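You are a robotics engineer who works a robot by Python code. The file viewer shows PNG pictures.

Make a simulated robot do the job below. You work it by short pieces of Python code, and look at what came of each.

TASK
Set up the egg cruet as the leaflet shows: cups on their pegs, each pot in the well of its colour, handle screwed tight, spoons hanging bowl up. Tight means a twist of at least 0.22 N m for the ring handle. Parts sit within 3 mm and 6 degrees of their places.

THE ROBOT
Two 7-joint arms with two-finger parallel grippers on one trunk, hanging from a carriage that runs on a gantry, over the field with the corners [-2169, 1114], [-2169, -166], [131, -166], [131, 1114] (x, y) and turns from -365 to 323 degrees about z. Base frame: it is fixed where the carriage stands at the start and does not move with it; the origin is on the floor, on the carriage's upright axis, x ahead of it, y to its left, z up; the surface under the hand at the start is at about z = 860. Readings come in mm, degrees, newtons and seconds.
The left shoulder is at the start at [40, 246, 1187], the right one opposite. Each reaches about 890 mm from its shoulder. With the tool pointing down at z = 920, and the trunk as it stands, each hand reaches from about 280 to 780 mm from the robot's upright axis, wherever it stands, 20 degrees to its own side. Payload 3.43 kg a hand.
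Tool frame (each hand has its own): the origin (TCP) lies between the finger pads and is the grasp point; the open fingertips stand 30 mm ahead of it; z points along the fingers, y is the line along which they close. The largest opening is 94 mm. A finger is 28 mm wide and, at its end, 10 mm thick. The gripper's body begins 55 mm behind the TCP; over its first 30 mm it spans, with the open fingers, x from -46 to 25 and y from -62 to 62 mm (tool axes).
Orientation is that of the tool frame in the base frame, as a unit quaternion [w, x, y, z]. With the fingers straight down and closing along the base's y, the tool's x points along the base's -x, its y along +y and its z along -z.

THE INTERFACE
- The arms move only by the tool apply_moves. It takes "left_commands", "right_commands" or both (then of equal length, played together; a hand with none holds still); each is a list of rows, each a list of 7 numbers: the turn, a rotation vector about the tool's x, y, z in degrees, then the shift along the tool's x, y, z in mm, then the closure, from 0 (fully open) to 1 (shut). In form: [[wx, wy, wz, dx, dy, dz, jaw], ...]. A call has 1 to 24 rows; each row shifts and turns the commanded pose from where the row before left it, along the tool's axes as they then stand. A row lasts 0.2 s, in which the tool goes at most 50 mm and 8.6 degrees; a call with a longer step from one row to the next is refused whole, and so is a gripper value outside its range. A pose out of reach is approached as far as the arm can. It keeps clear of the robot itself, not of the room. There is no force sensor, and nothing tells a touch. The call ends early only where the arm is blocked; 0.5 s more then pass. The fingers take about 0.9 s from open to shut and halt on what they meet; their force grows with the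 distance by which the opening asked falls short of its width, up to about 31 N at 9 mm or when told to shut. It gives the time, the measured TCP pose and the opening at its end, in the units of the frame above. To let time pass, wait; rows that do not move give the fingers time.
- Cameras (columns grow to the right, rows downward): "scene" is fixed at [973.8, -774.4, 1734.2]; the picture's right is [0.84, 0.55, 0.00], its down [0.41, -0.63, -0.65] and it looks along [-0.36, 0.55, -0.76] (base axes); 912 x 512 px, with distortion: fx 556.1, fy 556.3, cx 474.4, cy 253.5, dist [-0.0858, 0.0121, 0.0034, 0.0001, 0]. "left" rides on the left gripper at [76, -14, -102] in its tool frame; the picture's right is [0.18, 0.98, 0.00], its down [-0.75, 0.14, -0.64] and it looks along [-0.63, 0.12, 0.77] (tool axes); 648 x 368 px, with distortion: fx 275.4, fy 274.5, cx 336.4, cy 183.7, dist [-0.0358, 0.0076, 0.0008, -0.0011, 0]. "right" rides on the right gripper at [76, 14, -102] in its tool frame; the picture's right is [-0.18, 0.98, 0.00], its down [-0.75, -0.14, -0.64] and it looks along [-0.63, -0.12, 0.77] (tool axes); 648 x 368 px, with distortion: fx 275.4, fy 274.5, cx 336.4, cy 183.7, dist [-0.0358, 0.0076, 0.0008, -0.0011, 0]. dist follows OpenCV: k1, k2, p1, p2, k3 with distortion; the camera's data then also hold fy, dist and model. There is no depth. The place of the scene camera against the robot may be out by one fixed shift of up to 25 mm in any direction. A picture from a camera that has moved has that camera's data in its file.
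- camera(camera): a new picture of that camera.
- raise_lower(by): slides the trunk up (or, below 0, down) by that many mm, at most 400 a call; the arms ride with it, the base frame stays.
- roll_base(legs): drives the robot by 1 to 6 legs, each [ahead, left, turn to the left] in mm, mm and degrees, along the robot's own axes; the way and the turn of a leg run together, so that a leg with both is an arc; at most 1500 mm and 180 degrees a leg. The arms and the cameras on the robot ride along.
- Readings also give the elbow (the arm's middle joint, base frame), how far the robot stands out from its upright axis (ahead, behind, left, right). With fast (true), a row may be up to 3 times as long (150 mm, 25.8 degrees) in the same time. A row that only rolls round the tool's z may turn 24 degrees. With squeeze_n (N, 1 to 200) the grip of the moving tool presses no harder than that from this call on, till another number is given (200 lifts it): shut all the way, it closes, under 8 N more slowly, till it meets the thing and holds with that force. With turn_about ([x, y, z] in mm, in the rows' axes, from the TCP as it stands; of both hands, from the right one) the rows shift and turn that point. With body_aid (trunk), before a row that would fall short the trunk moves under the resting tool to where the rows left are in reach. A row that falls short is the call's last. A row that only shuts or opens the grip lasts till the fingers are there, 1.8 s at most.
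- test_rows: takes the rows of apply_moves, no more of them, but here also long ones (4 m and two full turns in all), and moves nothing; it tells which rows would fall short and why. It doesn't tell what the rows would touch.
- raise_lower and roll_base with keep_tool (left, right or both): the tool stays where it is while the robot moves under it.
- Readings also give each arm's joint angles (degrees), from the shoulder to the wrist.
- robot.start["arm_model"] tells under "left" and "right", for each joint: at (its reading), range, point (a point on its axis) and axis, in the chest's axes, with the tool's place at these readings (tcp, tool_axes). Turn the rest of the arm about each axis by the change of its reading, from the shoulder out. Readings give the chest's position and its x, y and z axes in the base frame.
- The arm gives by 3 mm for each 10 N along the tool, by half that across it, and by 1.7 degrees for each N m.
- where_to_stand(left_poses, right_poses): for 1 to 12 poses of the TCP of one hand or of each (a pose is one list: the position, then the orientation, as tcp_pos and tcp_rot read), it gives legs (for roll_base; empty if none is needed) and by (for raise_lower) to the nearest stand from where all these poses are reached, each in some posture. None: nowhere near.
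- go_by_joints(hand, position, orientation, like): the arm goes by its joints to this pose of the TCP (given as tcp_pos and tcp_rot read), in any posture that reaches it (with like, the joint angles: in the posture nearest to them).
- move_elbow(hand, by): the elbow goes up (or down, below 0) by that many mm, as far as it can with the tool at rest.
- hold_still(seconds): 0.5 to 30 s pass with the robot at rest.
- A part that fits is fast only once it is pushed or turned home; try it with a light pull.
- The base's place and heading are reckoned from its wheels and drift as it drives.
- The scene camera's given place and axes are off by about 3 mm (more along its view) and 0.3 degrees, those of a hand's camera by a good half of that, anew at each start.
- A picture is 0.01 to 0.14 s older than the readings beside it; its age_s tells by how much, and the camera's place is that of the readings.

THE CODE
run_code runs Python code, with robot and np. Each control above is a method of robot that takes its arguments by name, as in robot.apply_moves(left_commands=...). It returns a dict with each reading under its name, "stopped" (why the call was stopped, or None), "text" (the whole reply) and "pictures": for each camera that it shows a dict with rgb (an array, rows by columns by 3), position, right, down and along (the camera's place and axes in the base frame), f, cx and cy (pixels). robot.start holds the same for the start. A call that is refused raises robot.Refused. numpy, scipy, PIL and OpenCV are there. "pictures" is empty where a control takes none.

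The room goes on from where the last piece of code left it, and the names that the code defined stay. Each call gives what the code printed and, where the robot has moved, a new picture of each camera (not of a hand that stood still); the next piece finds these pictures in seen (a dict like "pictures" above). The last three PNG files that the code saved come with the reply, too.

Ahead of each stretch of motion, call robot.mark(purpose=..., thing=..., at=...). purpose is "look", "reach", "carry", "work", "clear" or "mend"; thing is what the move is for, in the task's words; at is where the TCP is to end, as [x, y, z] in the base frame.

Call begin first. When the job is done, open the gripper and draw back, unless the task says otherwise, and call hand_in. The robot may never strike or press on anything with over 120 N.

Request:
begin()

```text
The code runs in /workdir/runs/start0.
time: 0.0
left_tcp_pos: [384.1, 79.2, 1157.2]
left_tcp_rot: [-0.001, 0.0, 1.0, 0.0]
left_finger_gap: 93.9
left_joint angles: [157.9, 16.3, -127.9, 116.0, -47.8, 52.0, -172.5]
left_elbow: [179.6, 318.1, 1488.6]
right_tcp_pos: [456.0, -277.3, 1114.5]
right_tcp_rot: [0.0, -0.001, 1.0, -0.001]
right_finger_gap: 94.2
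right_joint angles: [139.6, 43.0, -123.7, 106.9, -83.6, 33.7, 145.2]
right_elbow: [225.0, -457.3, 1376.8]
trunk travel left (down, up): [-500.0, 281.0]
robot x, y, heading: [-2.0, 0.1, -0.1]
stands out: [511.0, 94.0, 390.0, 540.0]
chest position: [-0.5, -1.5, 1185.6]
chest axes: [[1.0, 0.0, 0.0], [0.0, 1.0, 0.0], [0.0, 0.0, 1.0]]
at 0 s; pictures: scene, right, left
```

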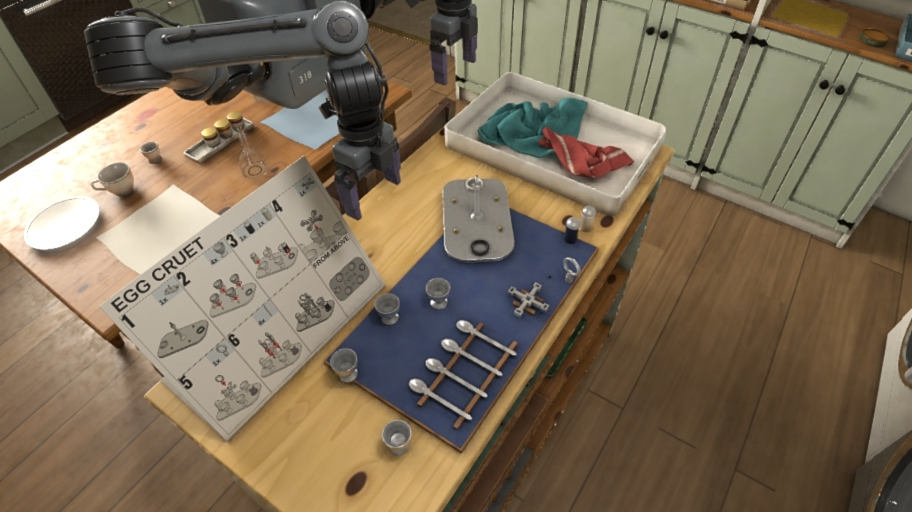

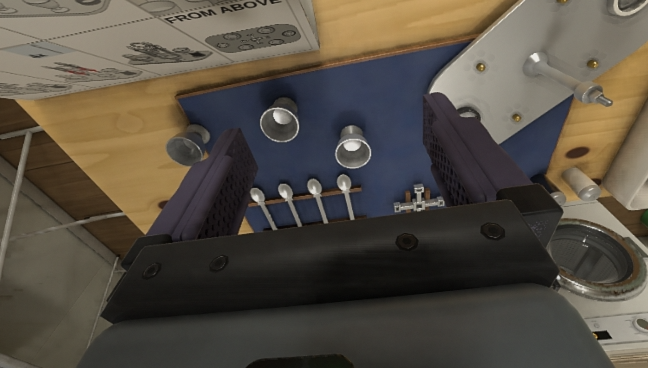

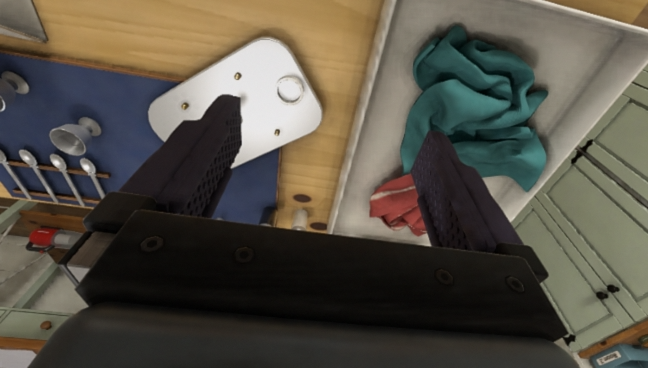

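```python
from PIL import Image
import cv2, json
print(robot.start.keys())
P=robot.start['pictures']
for k,v in P.items():
    print(k,{a:(b if a!='rgb' else b.shape) for a,b in v.items()})
print(robot.start['arm_model'])
def crop(pic,box,s,name):
    im=Image.fromarray(pic['rgb'] if isinstance(pic,dict) else pic).crop(box)
    im=im.resize((int(im.width*s),int(im.height*s)),Image.BICUBIC); im.save(name)
crop(P['scene'],(90,140,400,450),4,'a.png')
crop(P['scene'],(320,160,640,470),4,'b.png')
crop(P['right'],(0,0,648,368),2.2,'c.png')
```

```text
dict_keys(['stopped', 'text', 'time', 'left_tcp_pos', 'left_tcp_rot', 'left_finger_gap', 'left_joint angles', 'left_elbow', 'right_tcp_pos', 'right_tcp_rot', 'right_finger_gap', 'right_joint angles', 'right_elbow', 'trunk travel left (down, up)', 'robot x, y, heading', 'stands out', 'chest position', 'chest axes', 'pictures', 'arm_model'])
scene {'position': array([ 973.8, -774.4, 1734.2]), 'right': array([0.8378, 0.5459, 0.    ]), 'down': array([ 0.413 , -0.6338, -0.654 ]), 'along': array([-0.3571,  0.548 , -0.7565]), 'f': 556.1, 'cx': 474.4, 'cy': 253.5, 'fy': 556.3, 'dist': array([-0.0858,  0.0121,  0.0034,  0.0001,  0.    ]), 'model': 'radial', 'age_s': 0.037, 'rgb': (512, 912, 3)}
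right {'position': array([ 380.9, -263.8, 1216.6]), 'right': array([1.856e-01, 9.826e-01, 1.000e-04]), 'down': array([ 0.7521, -0.1421,  0.6436]), 'along': array([ 0.6324, -0.1193, -0.7654]), 'f': 275.4, 'cx': 336.4, 'cy': 183.7, 'fy': 274.5, 'dist': array([-0.0358,  0.0076,  0.0008, -0.0011,  0.    ]), 'model': 'radial', 'age_s': 0.023, 'rgb': (368, 648, 3)}
left {'position': array([ 307.5,   65.1, 1259.3]), 'right': array([-0.1843,  0.9829,  0.0014]), 'down': array([0.7548, 0.1406, 0.6406]), 'along': array([ 0.6295,  0.1192, -0.7679]), 'f': 275.4, 'cx': 336.4, 'cy': 183.7, 'fy': 274.5, 'dist': array([-0.0358,  0.0076,  0.0008, -0.0011,  0.    ]), 'model': 'radial', 'age_s': 0.041, 'rgb': (368, 648, 3)}
{'left': {'at': [157.9, 16.25, -127.9, 116.01, -47.78, 51.99, -172.46], 'range': [[-66.0, 170.0], [-23.0, 147.0], [-147.0, 147.0], [2.0, 144.0], [-84.0, 84.0], [-115.0, 115.0], [-172.0, 172.0]], 'point': [[40.0, 173.2, 0.0], [40.0, 246.2, 0.0], [76.7, 274.6, 90.4], [182.8, 317.3, 300.6], [322.9, 87.3, 208.0], [384.0, 79.3, 159.9], [384.0, 79.3, 104.9]], 'axis': [[0.0, -1.0, 0.0], [-0.9265, 0.0, 0.3762], [-0.3612, -0.2798, -0.8895], [0.6664, 0.5898, -0.4562], [-0.6107, 0.0807, -0.7878], [0.131, 0.9914, 0.0], [0.0001, 0.0, 1.0]], 'slides': [False, False, False, False, False, False, False], 'tcp': [384.0, 79.3, -30.1], 'tool_axes': [[-1.0, -0.0002, 0.0001], [-0.0002, 1.0, 0.0], [-0.0001, 0.0, -1.0]]}, 'right': {'at': [139.64, 43.01, -123.73, 106.93, -83.65, 33.67, 145.18], 'range': [[-66.0, 170.0], [-23.0, 147.0], [-147.0, 147.0], [2.0, 144.0], [-84.0, 84.0], [-115.0, 115.0], [-172.0, 172.0]], 'point': [[40.0, -173.2, 0.0], [40.0, -246.2, 0.0], [88.1, -315.5, 56.7], [225.1, -458.3, 191.1], [421.5, -252.2, 182.2], [457.1, -277.0, 117.2], [457.0, -277.0, 62.2]], 'axis': [[0.0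, -1.0, 0.0], [0.762, 0.0, -0.6475], [0.4735, -0.6821, 0.5572], [-0.3885, 0.406, 0.8272], [0.6831, -0.4755, 0.5543], [0.5716, 0.8205, -0.0005], [-0.0004, -0.0004, -1.0]], 'slides': [False, False, False, False, False, False, False], 'tcp': [457.0, -277.1, -72.8], 'tool_axes': [[-1.0, 0.0006, 0.0004], [0.0006, 1.0, -0.0004], [-0.0004, -0.0004, -1.0]]}}
at 0 s; pictures: a.png, b.png, c.png
```

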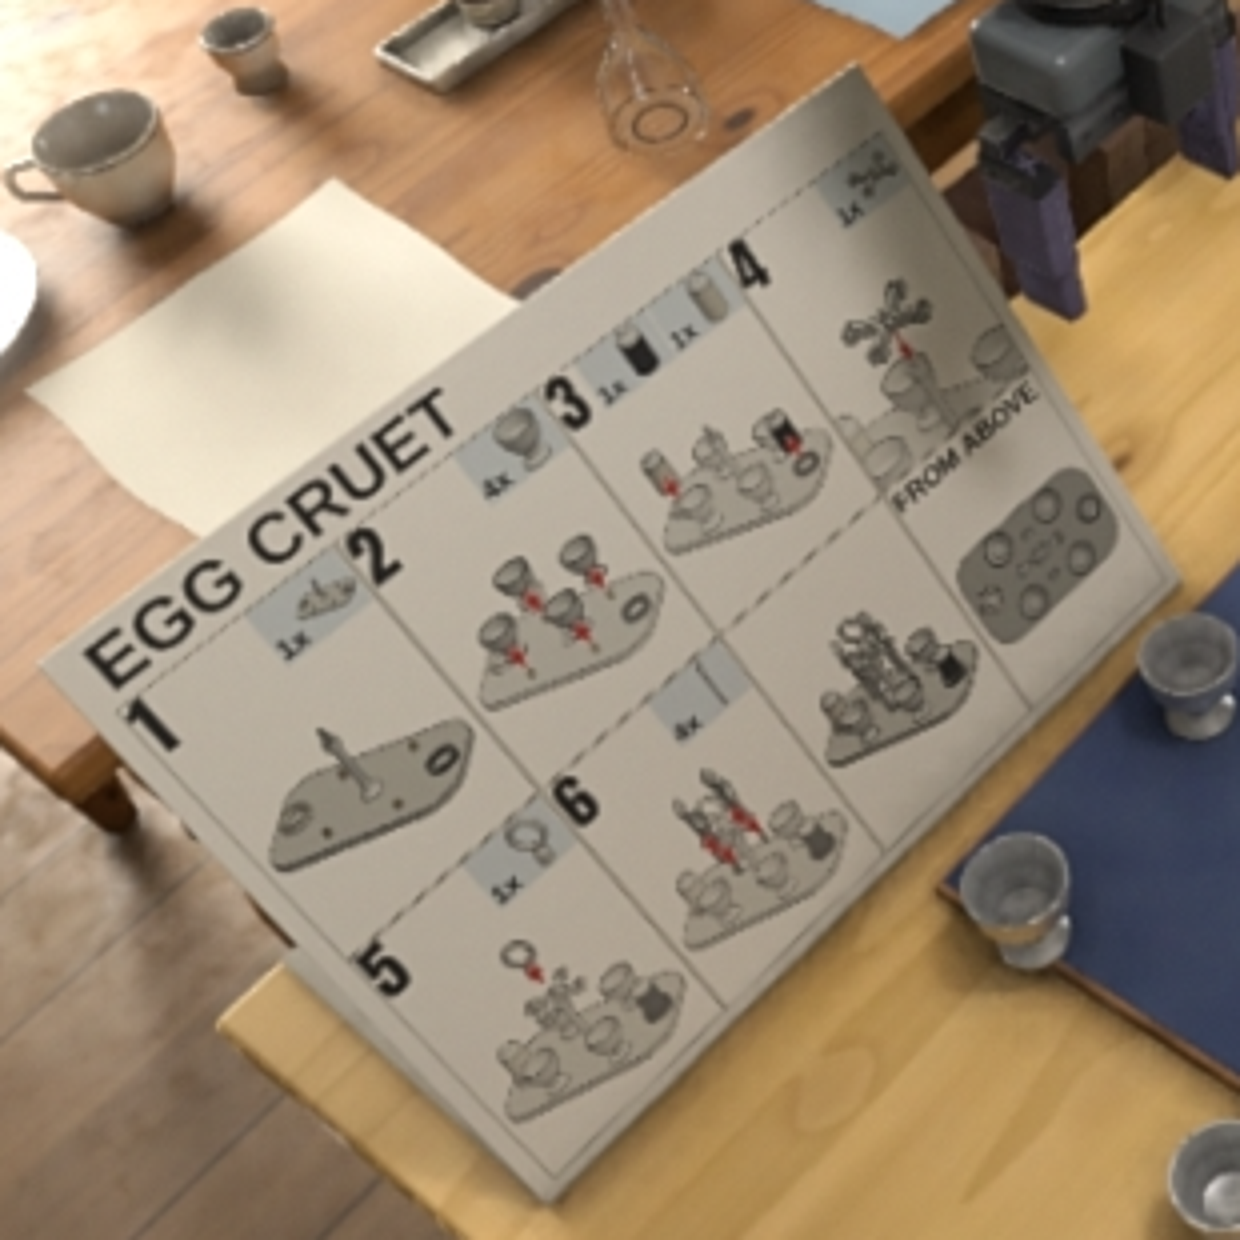

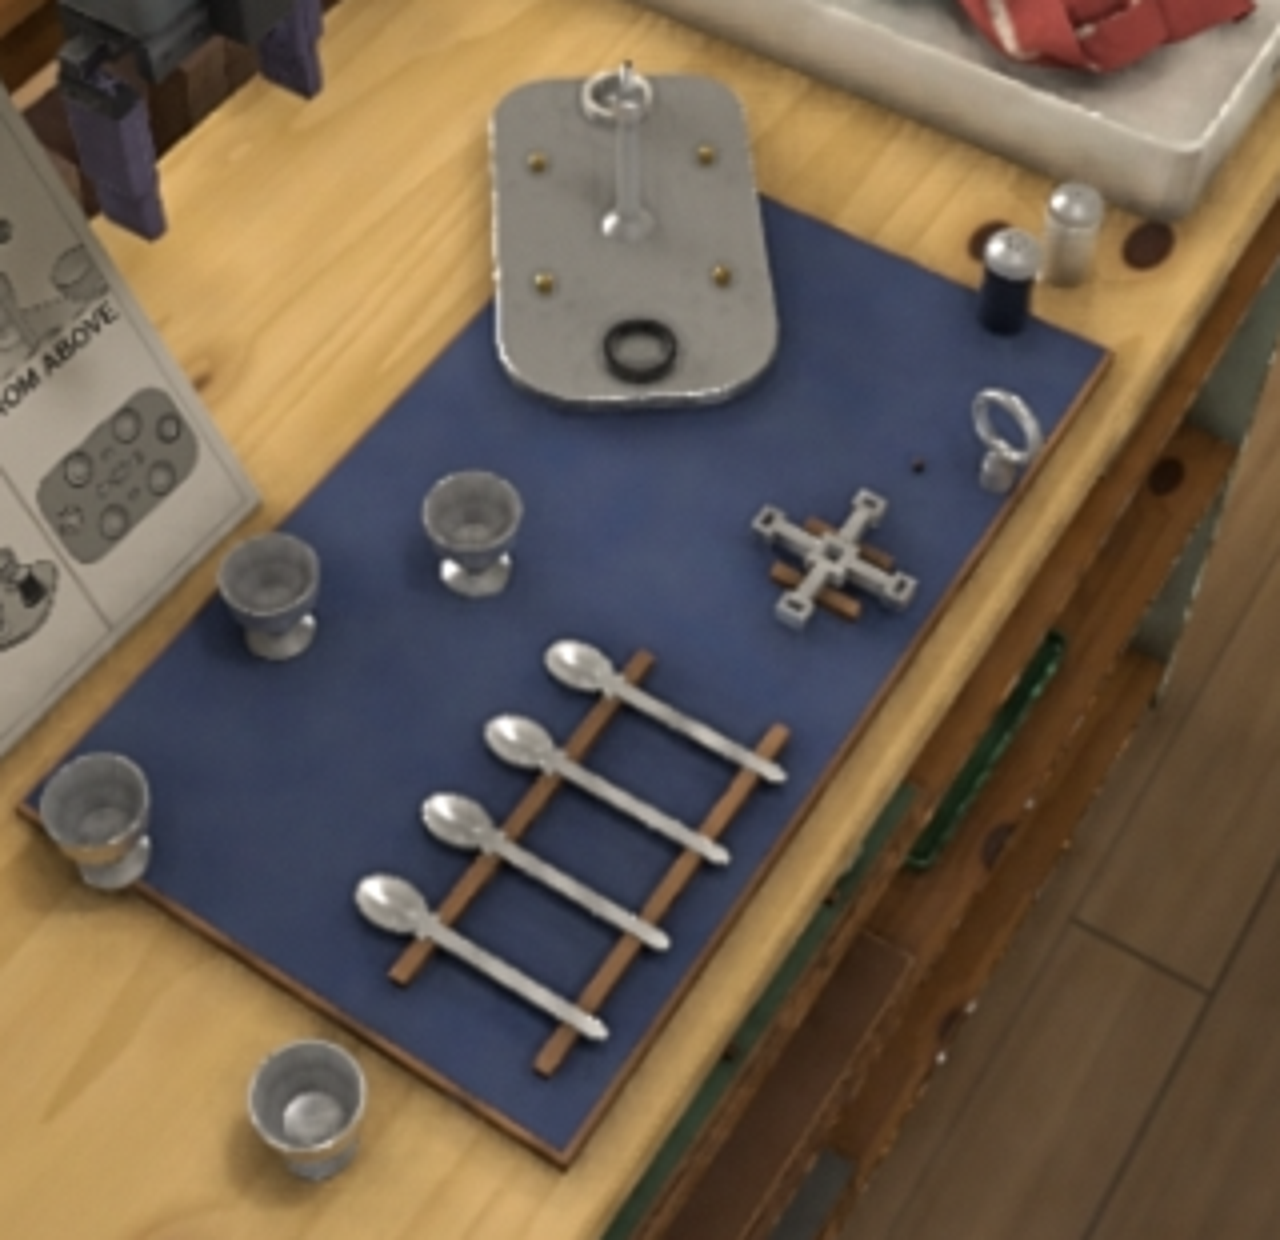

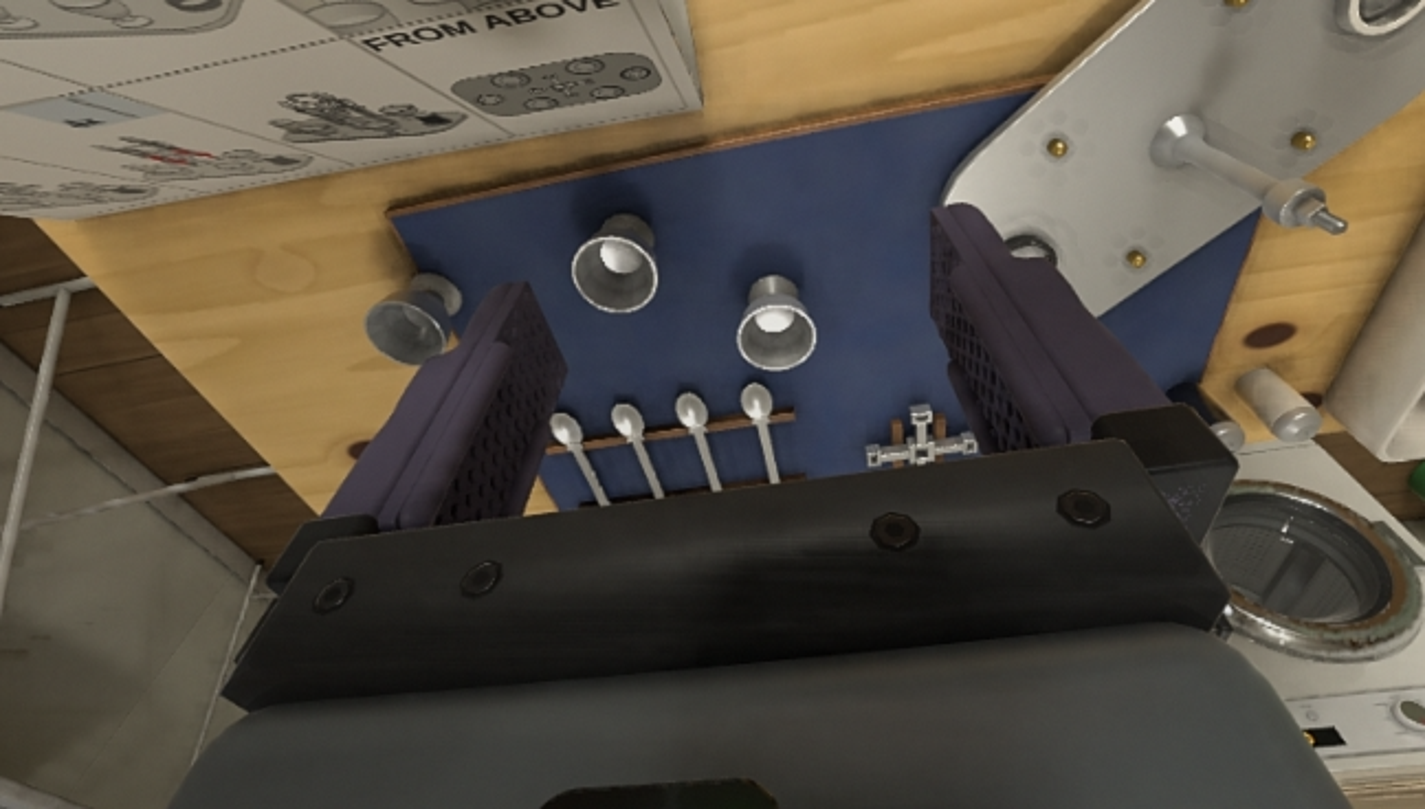

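```python
from scipy.spatial.transform import Rotation as Rot
def grab(cam,n=6):
    ps=[robot.camera(camera=cam)['pictures'][cam] for _ in range(n)]
    p=dict(ps[-1]); p['rgb']=np.clip(np.mean([q['rgb'].astype(float) for q in ps],0)+.5,0,255).astype(np.uint8)
    return p
def Kof(p): return np.array([[p['f'],0,p['cx']],[0,p['fy'],p['cy']],[0,0,1.]])
def Rof(p):
    R=np.array([p['right'],p['down'],p['along']],float)
    u,s,vt=np.linalg.svd(R); return u@vt
def proj(p,X):
    X=np.atleast_2d(np.array(X,float)); c=(X-p['position'])@Rof(p).T
    uv,_=cv2.projectPoints(c,np.zeros(3),np.zeros(3),Kof(p),np.array(p['dist'],float))
    return uv.reshape(-1,2)
def ray(p,uv):
    n=cv2.undistortPointsIter(np.array(uv,float).reshape(-1,1,2),Kof(p),np.array(p['dist'],float),None,None,(3,50,1e-9)).reshape(-1,2)
    d=np.c_[n,np.ones(len(n))]@Rof(p); return d/np.linalg.norm(d,axis=1)[:,None]
def onz(p,uv,z):
    d=ray(p,uv); t=(z-p['position'][2])/d[:,2]; return p['position']+d*t[:,None]
def tri(obs):
    A=np.zeros((3,3));b=np.zeros(3)
    for p,uv in obs:
        d=ray(p,uv)[0];M=np.eye(3)-np.outer(d,d);A+=M;b+=M@p['position']
    X=np.linalg.solve(A,b)
    return X,[np.round(proj(p,X)[0]-uv,1) for p,uv in obs]
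np.set_printoptions(precision=1,suppress=True,linewidth=160)
S0=grab('scene',10);R0=grab('right',8);L0=grab('left',8)
src=np.float32([[90+40/4,140+662/4],[90+857/4,140+64/4],[90+1183/4,140+585/4],[90+548/4,140+1203/4]])
dst=np.float32([[0,0],[1600,0],[1600,1100],[0,1100]])
H=cv2.getPerspectiveTransform(src,dst)
Image.fromarray(cv2.warpPerspective(S0['rgb'],H,(1600,1100),flags=cv2.INTER_LANCZOS4)).save('a.png')
crop(S0,(480,190,620,340),9,'b.png')
crop(L0,(0,0,400,260),3.5,'c.png')
```

```text
at 0 s; pictures: a.png, b.png, c.png
```

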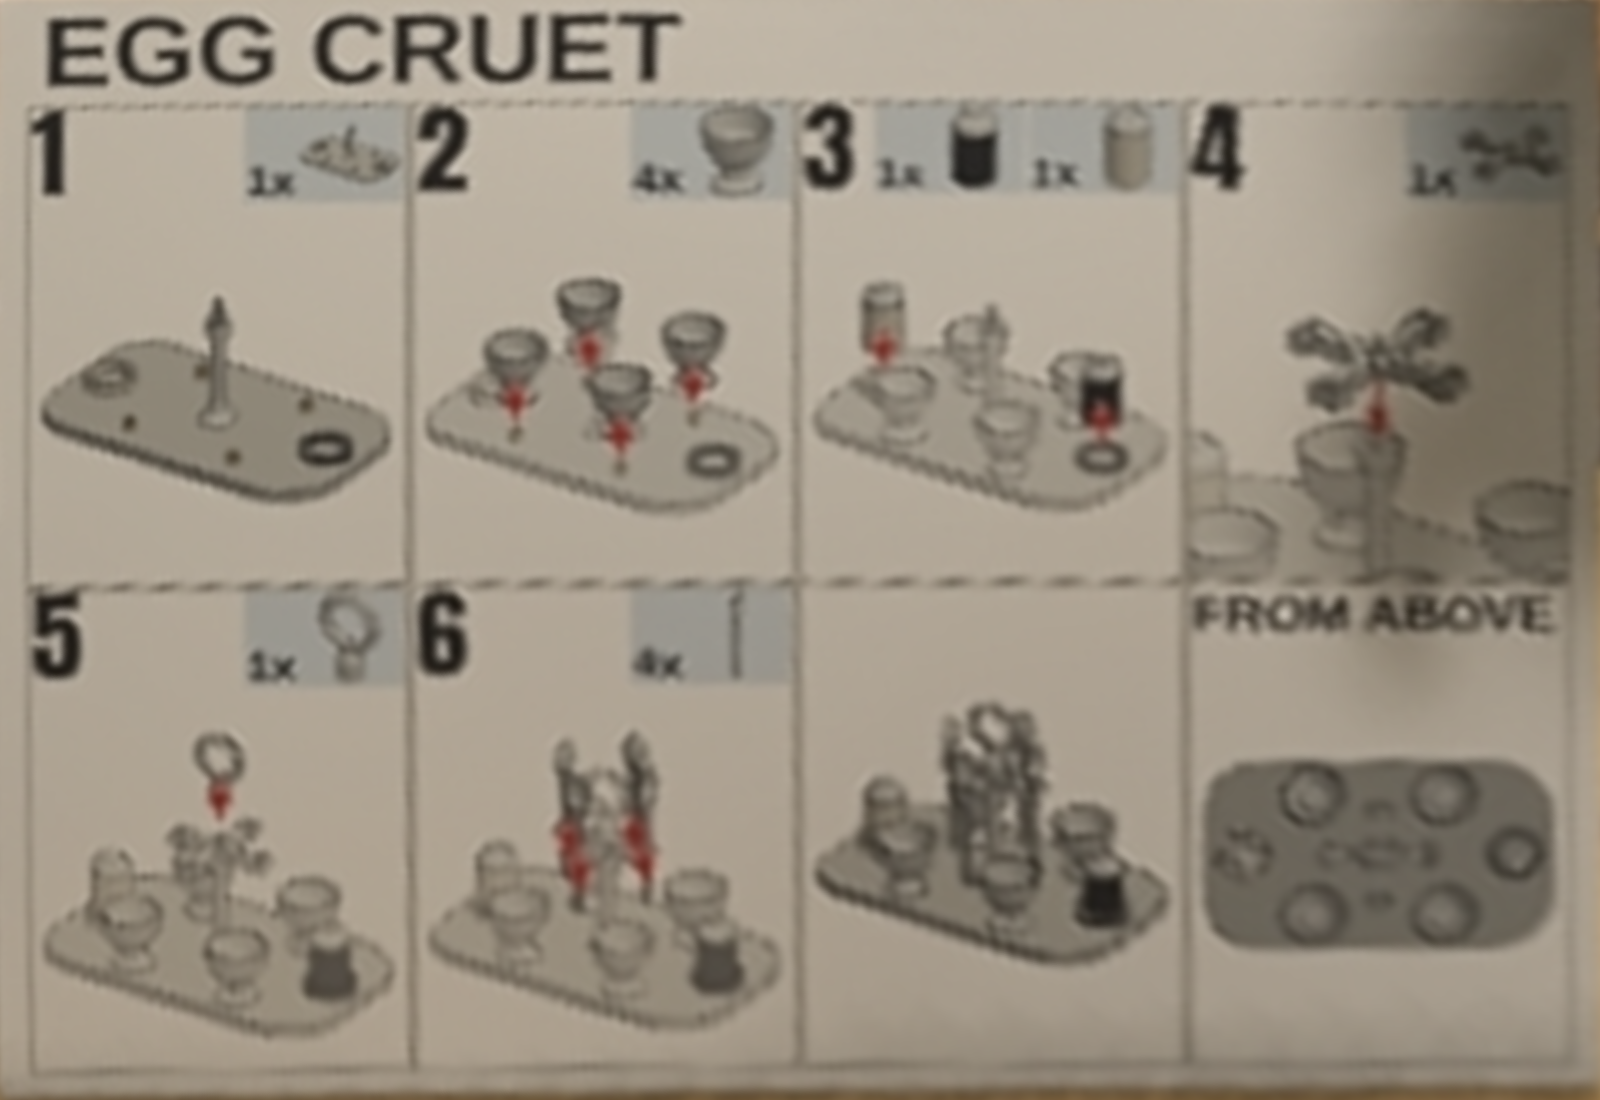

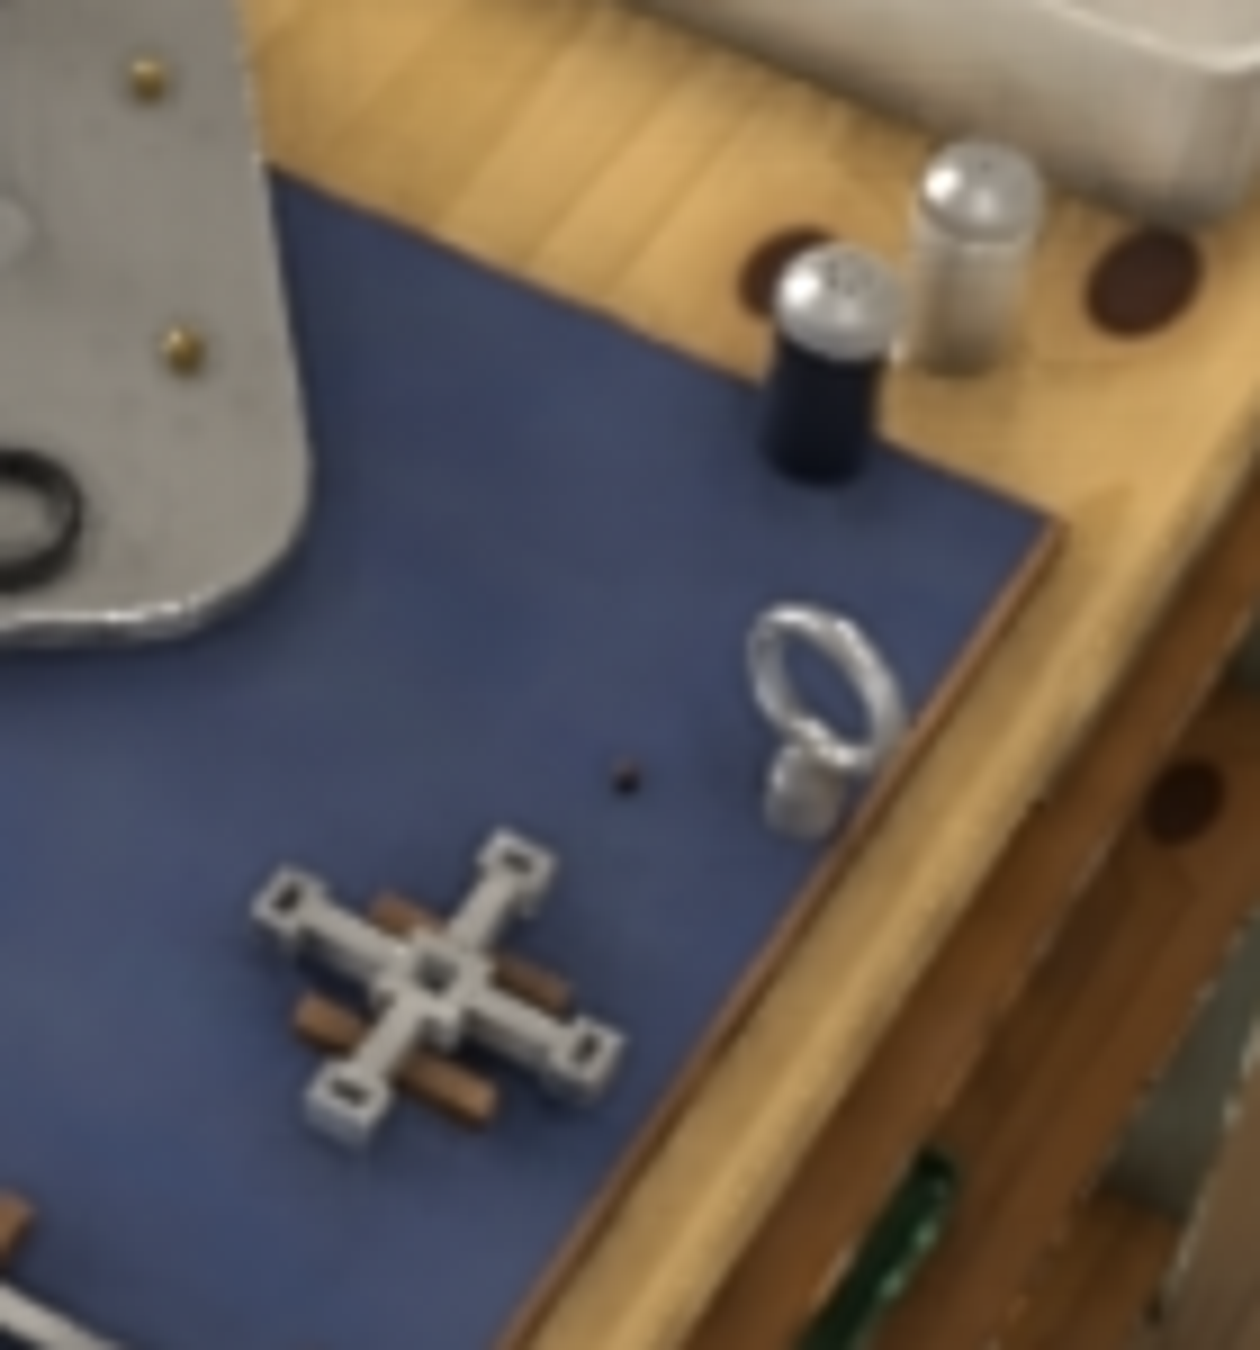

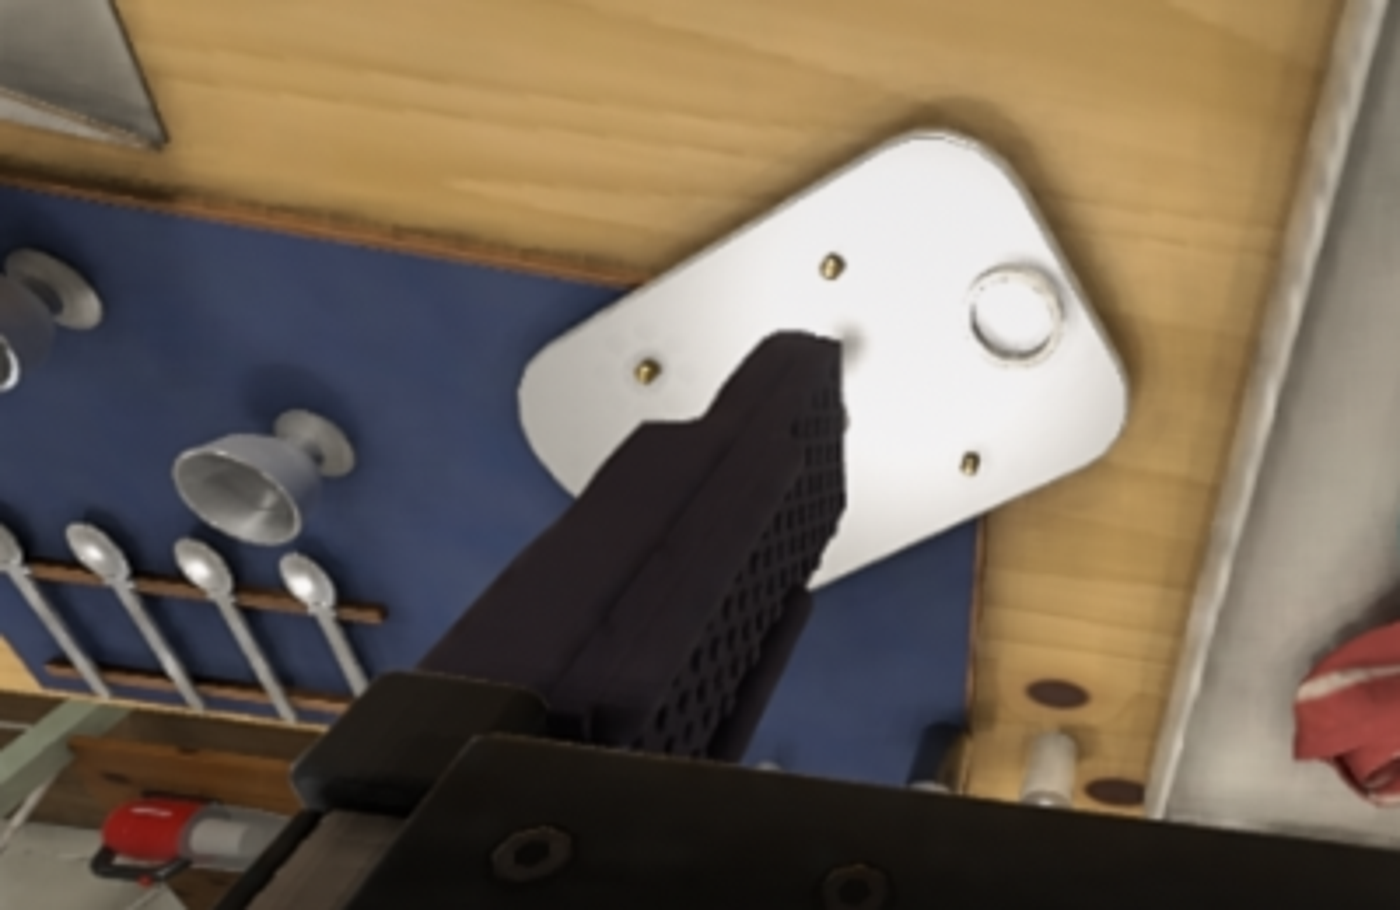

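```python
from PIL import ImageDraw
def zoom(pic,box,s,name,pts=None,step=10,gamma=1.0,lines=None):
    a=pic['rgb'] if isinstance(pic,dict) else pic
    x0,y0,x1,y1=box
    M=np.array([[s,0,-(x0)*s],[0,s,-(y0)*s]],float)
    im=cv2.warpAffine(a,M,(int((x1-x0)*s),int((y1-y0)*s)),flags=cv2.INTER_CUBIC)
    if gamma!=1: im=(255*(im/255.)**gamma).astype(np.uint8)
    im=Image.fromarray(im);d=ImageDraw.Draw(im)
    for x in range(int(np.ceil(x0/step))*step,int(x1),step):
        d.line([((x-x0)*s,0),((x-x0)*s,8)],fill=(255,255,0));d.text(((x-x0)*s+2,8),str(x),fill=(255,255,0))
    for y in range(int(np.ceil(y0/step))*step,int(y1),step):
        d.line([(0,(y-y0)*s),(8,(y-y0)*s)],fill=(255,255,0));d.text((10,(y-y0)*s-4),str(y),fill=(255,255,0))
    if pts is not None:
        for u,v in np.array(pts).reshape(-1,2):
            X,Y=(u-x0)*s,(v-y0)*s; d.ellipse([X-1.5,Y-1.5,X+1.5,Y+1.5],fill=(255,0,0))
    if lines is not None:
        for L in lines:
            d.line([((u-x0)*s,(v-y0)*s) for u,v in L],fill=(255,0,0))
    im.save(name)
zoom(S0,(420,160,620,340),7,'a.png')
zoom(R0,(400,0,648,230),5.5,'b.png')
zoom(R0,(150,80,450,240),5,'c.png')
```

```text
at 0 s; pictures: a.png, b.png, c.png
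```

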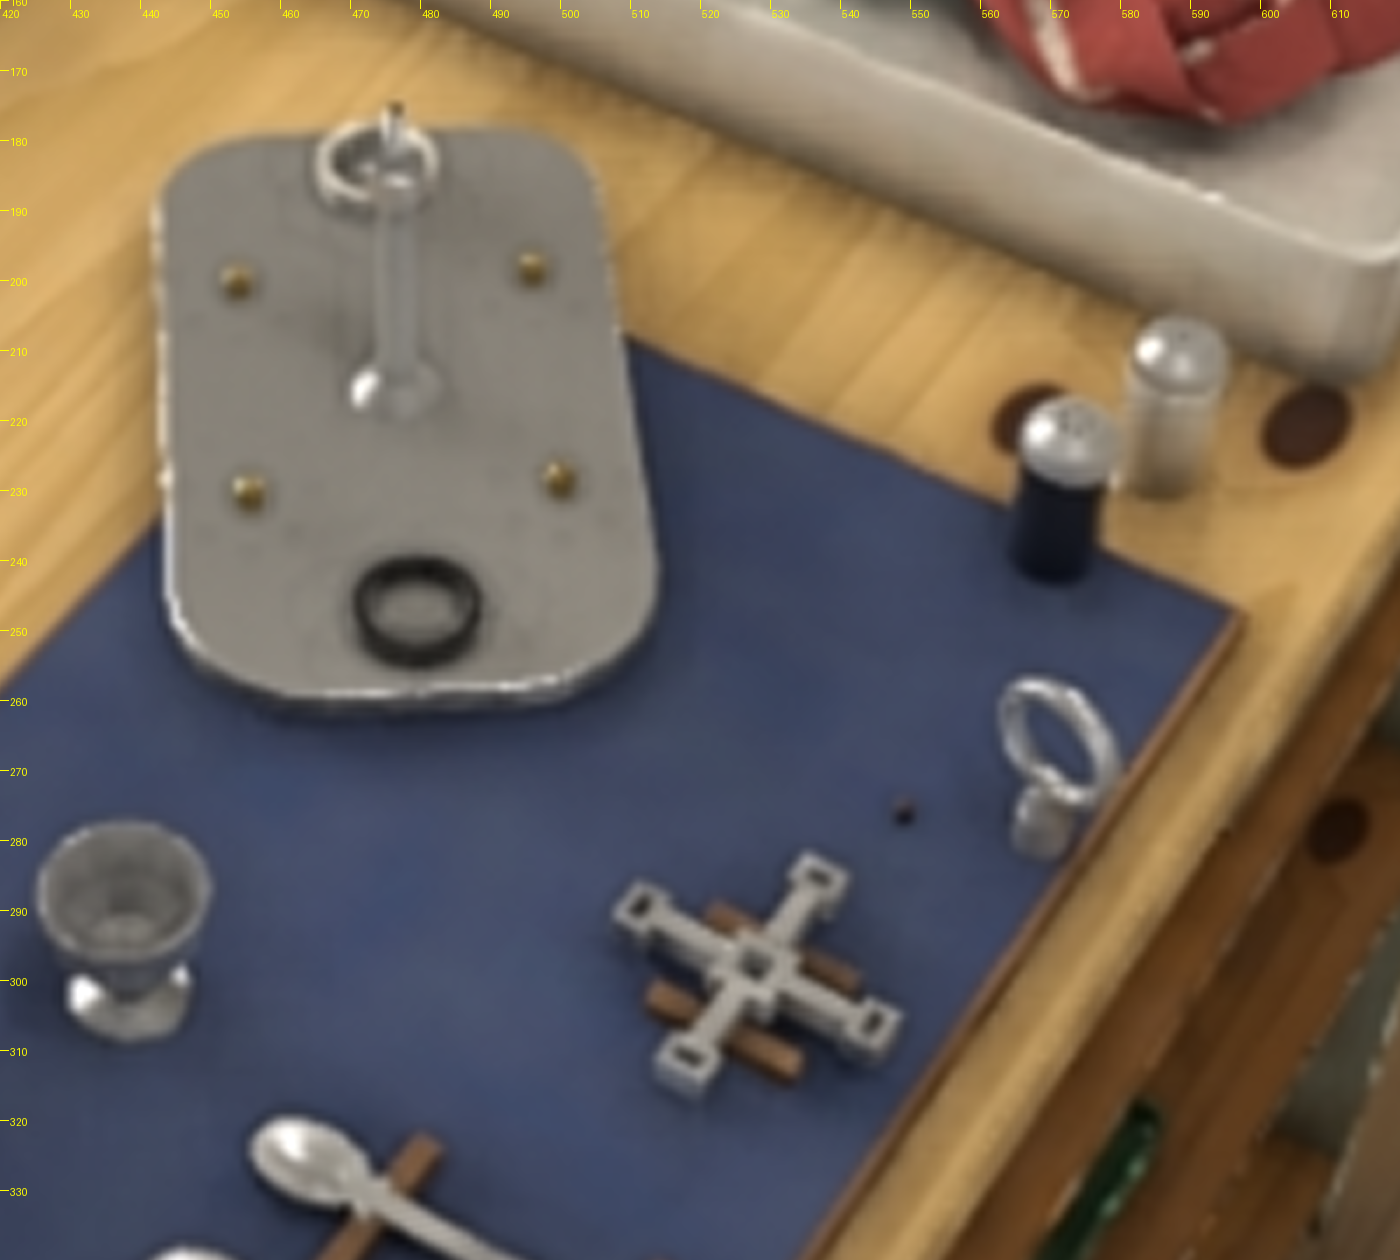

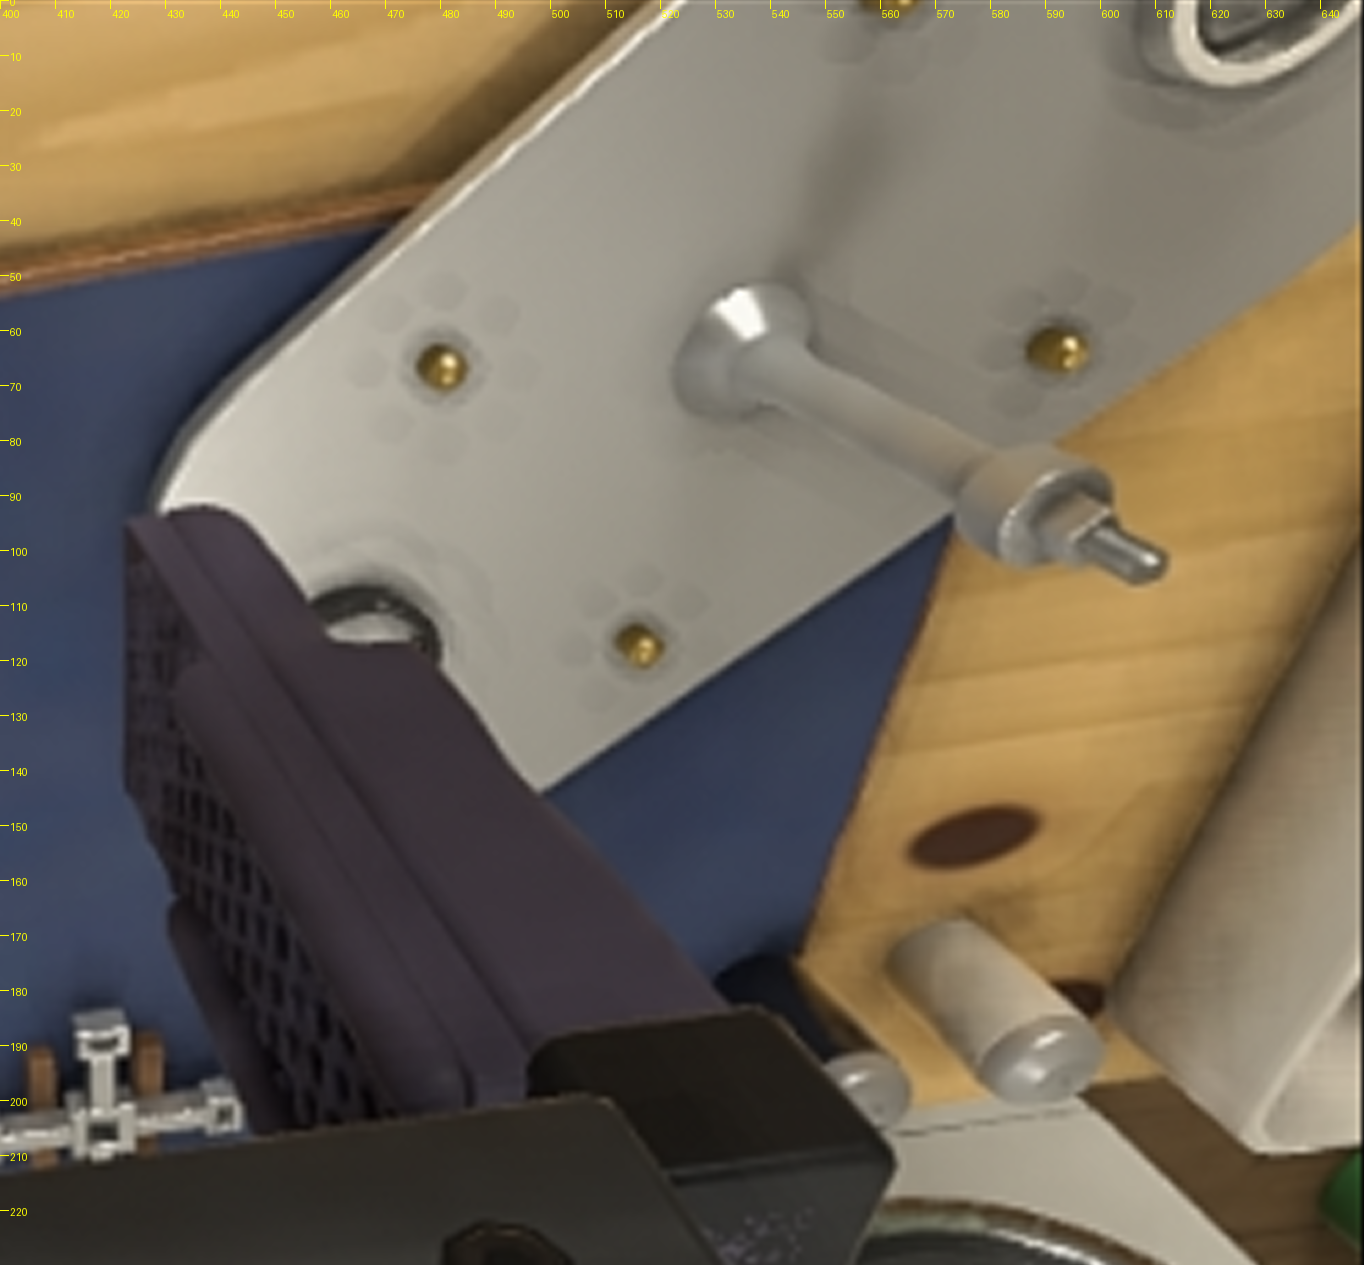

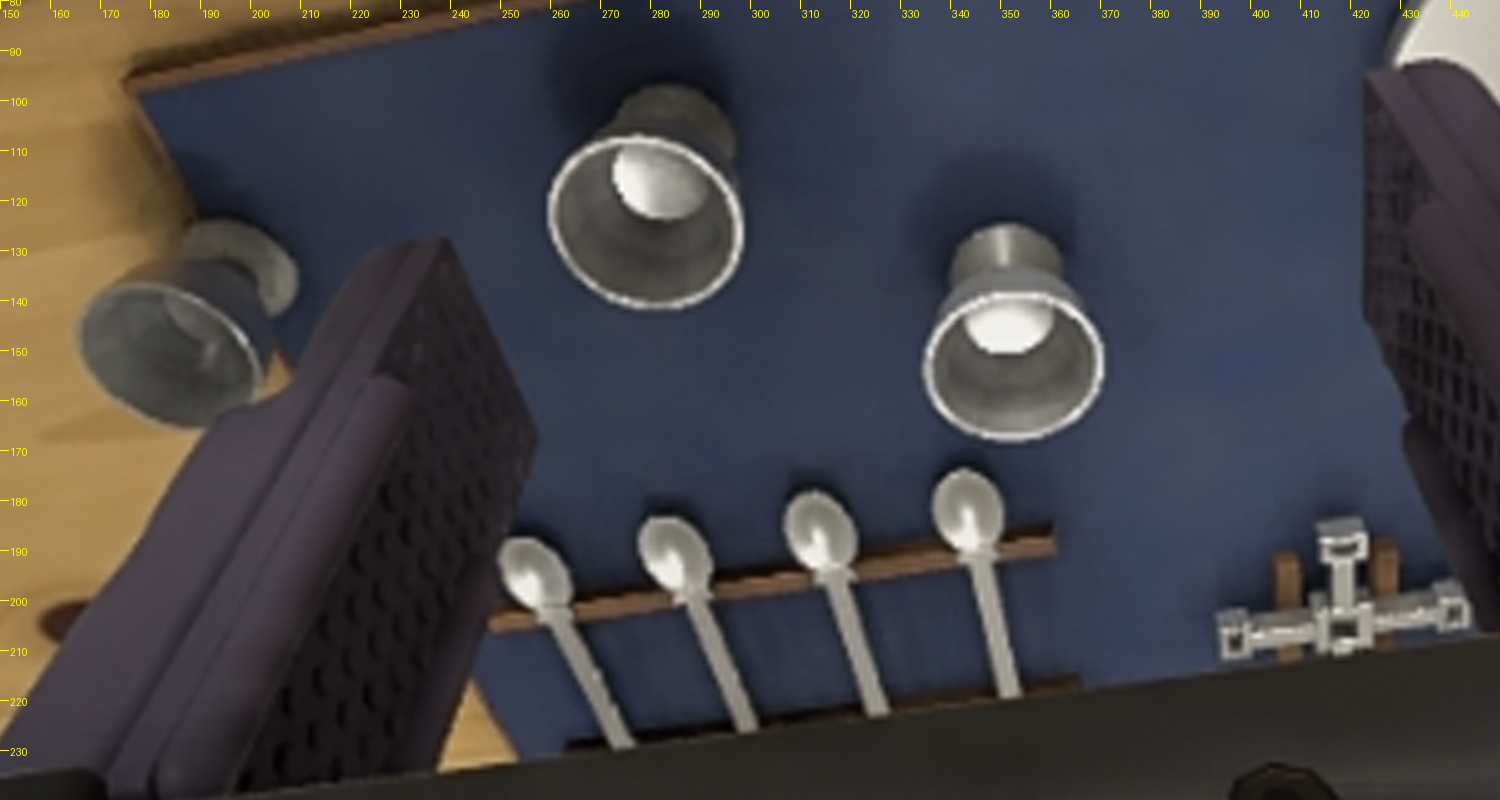

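```python
zoom(S0,(320,270,540,470),6,'a.png')
zoom(L0,(0,20,340,240),4.5,'b.png')
```

```text
at 0 s; pictures: a.png, b.png
```

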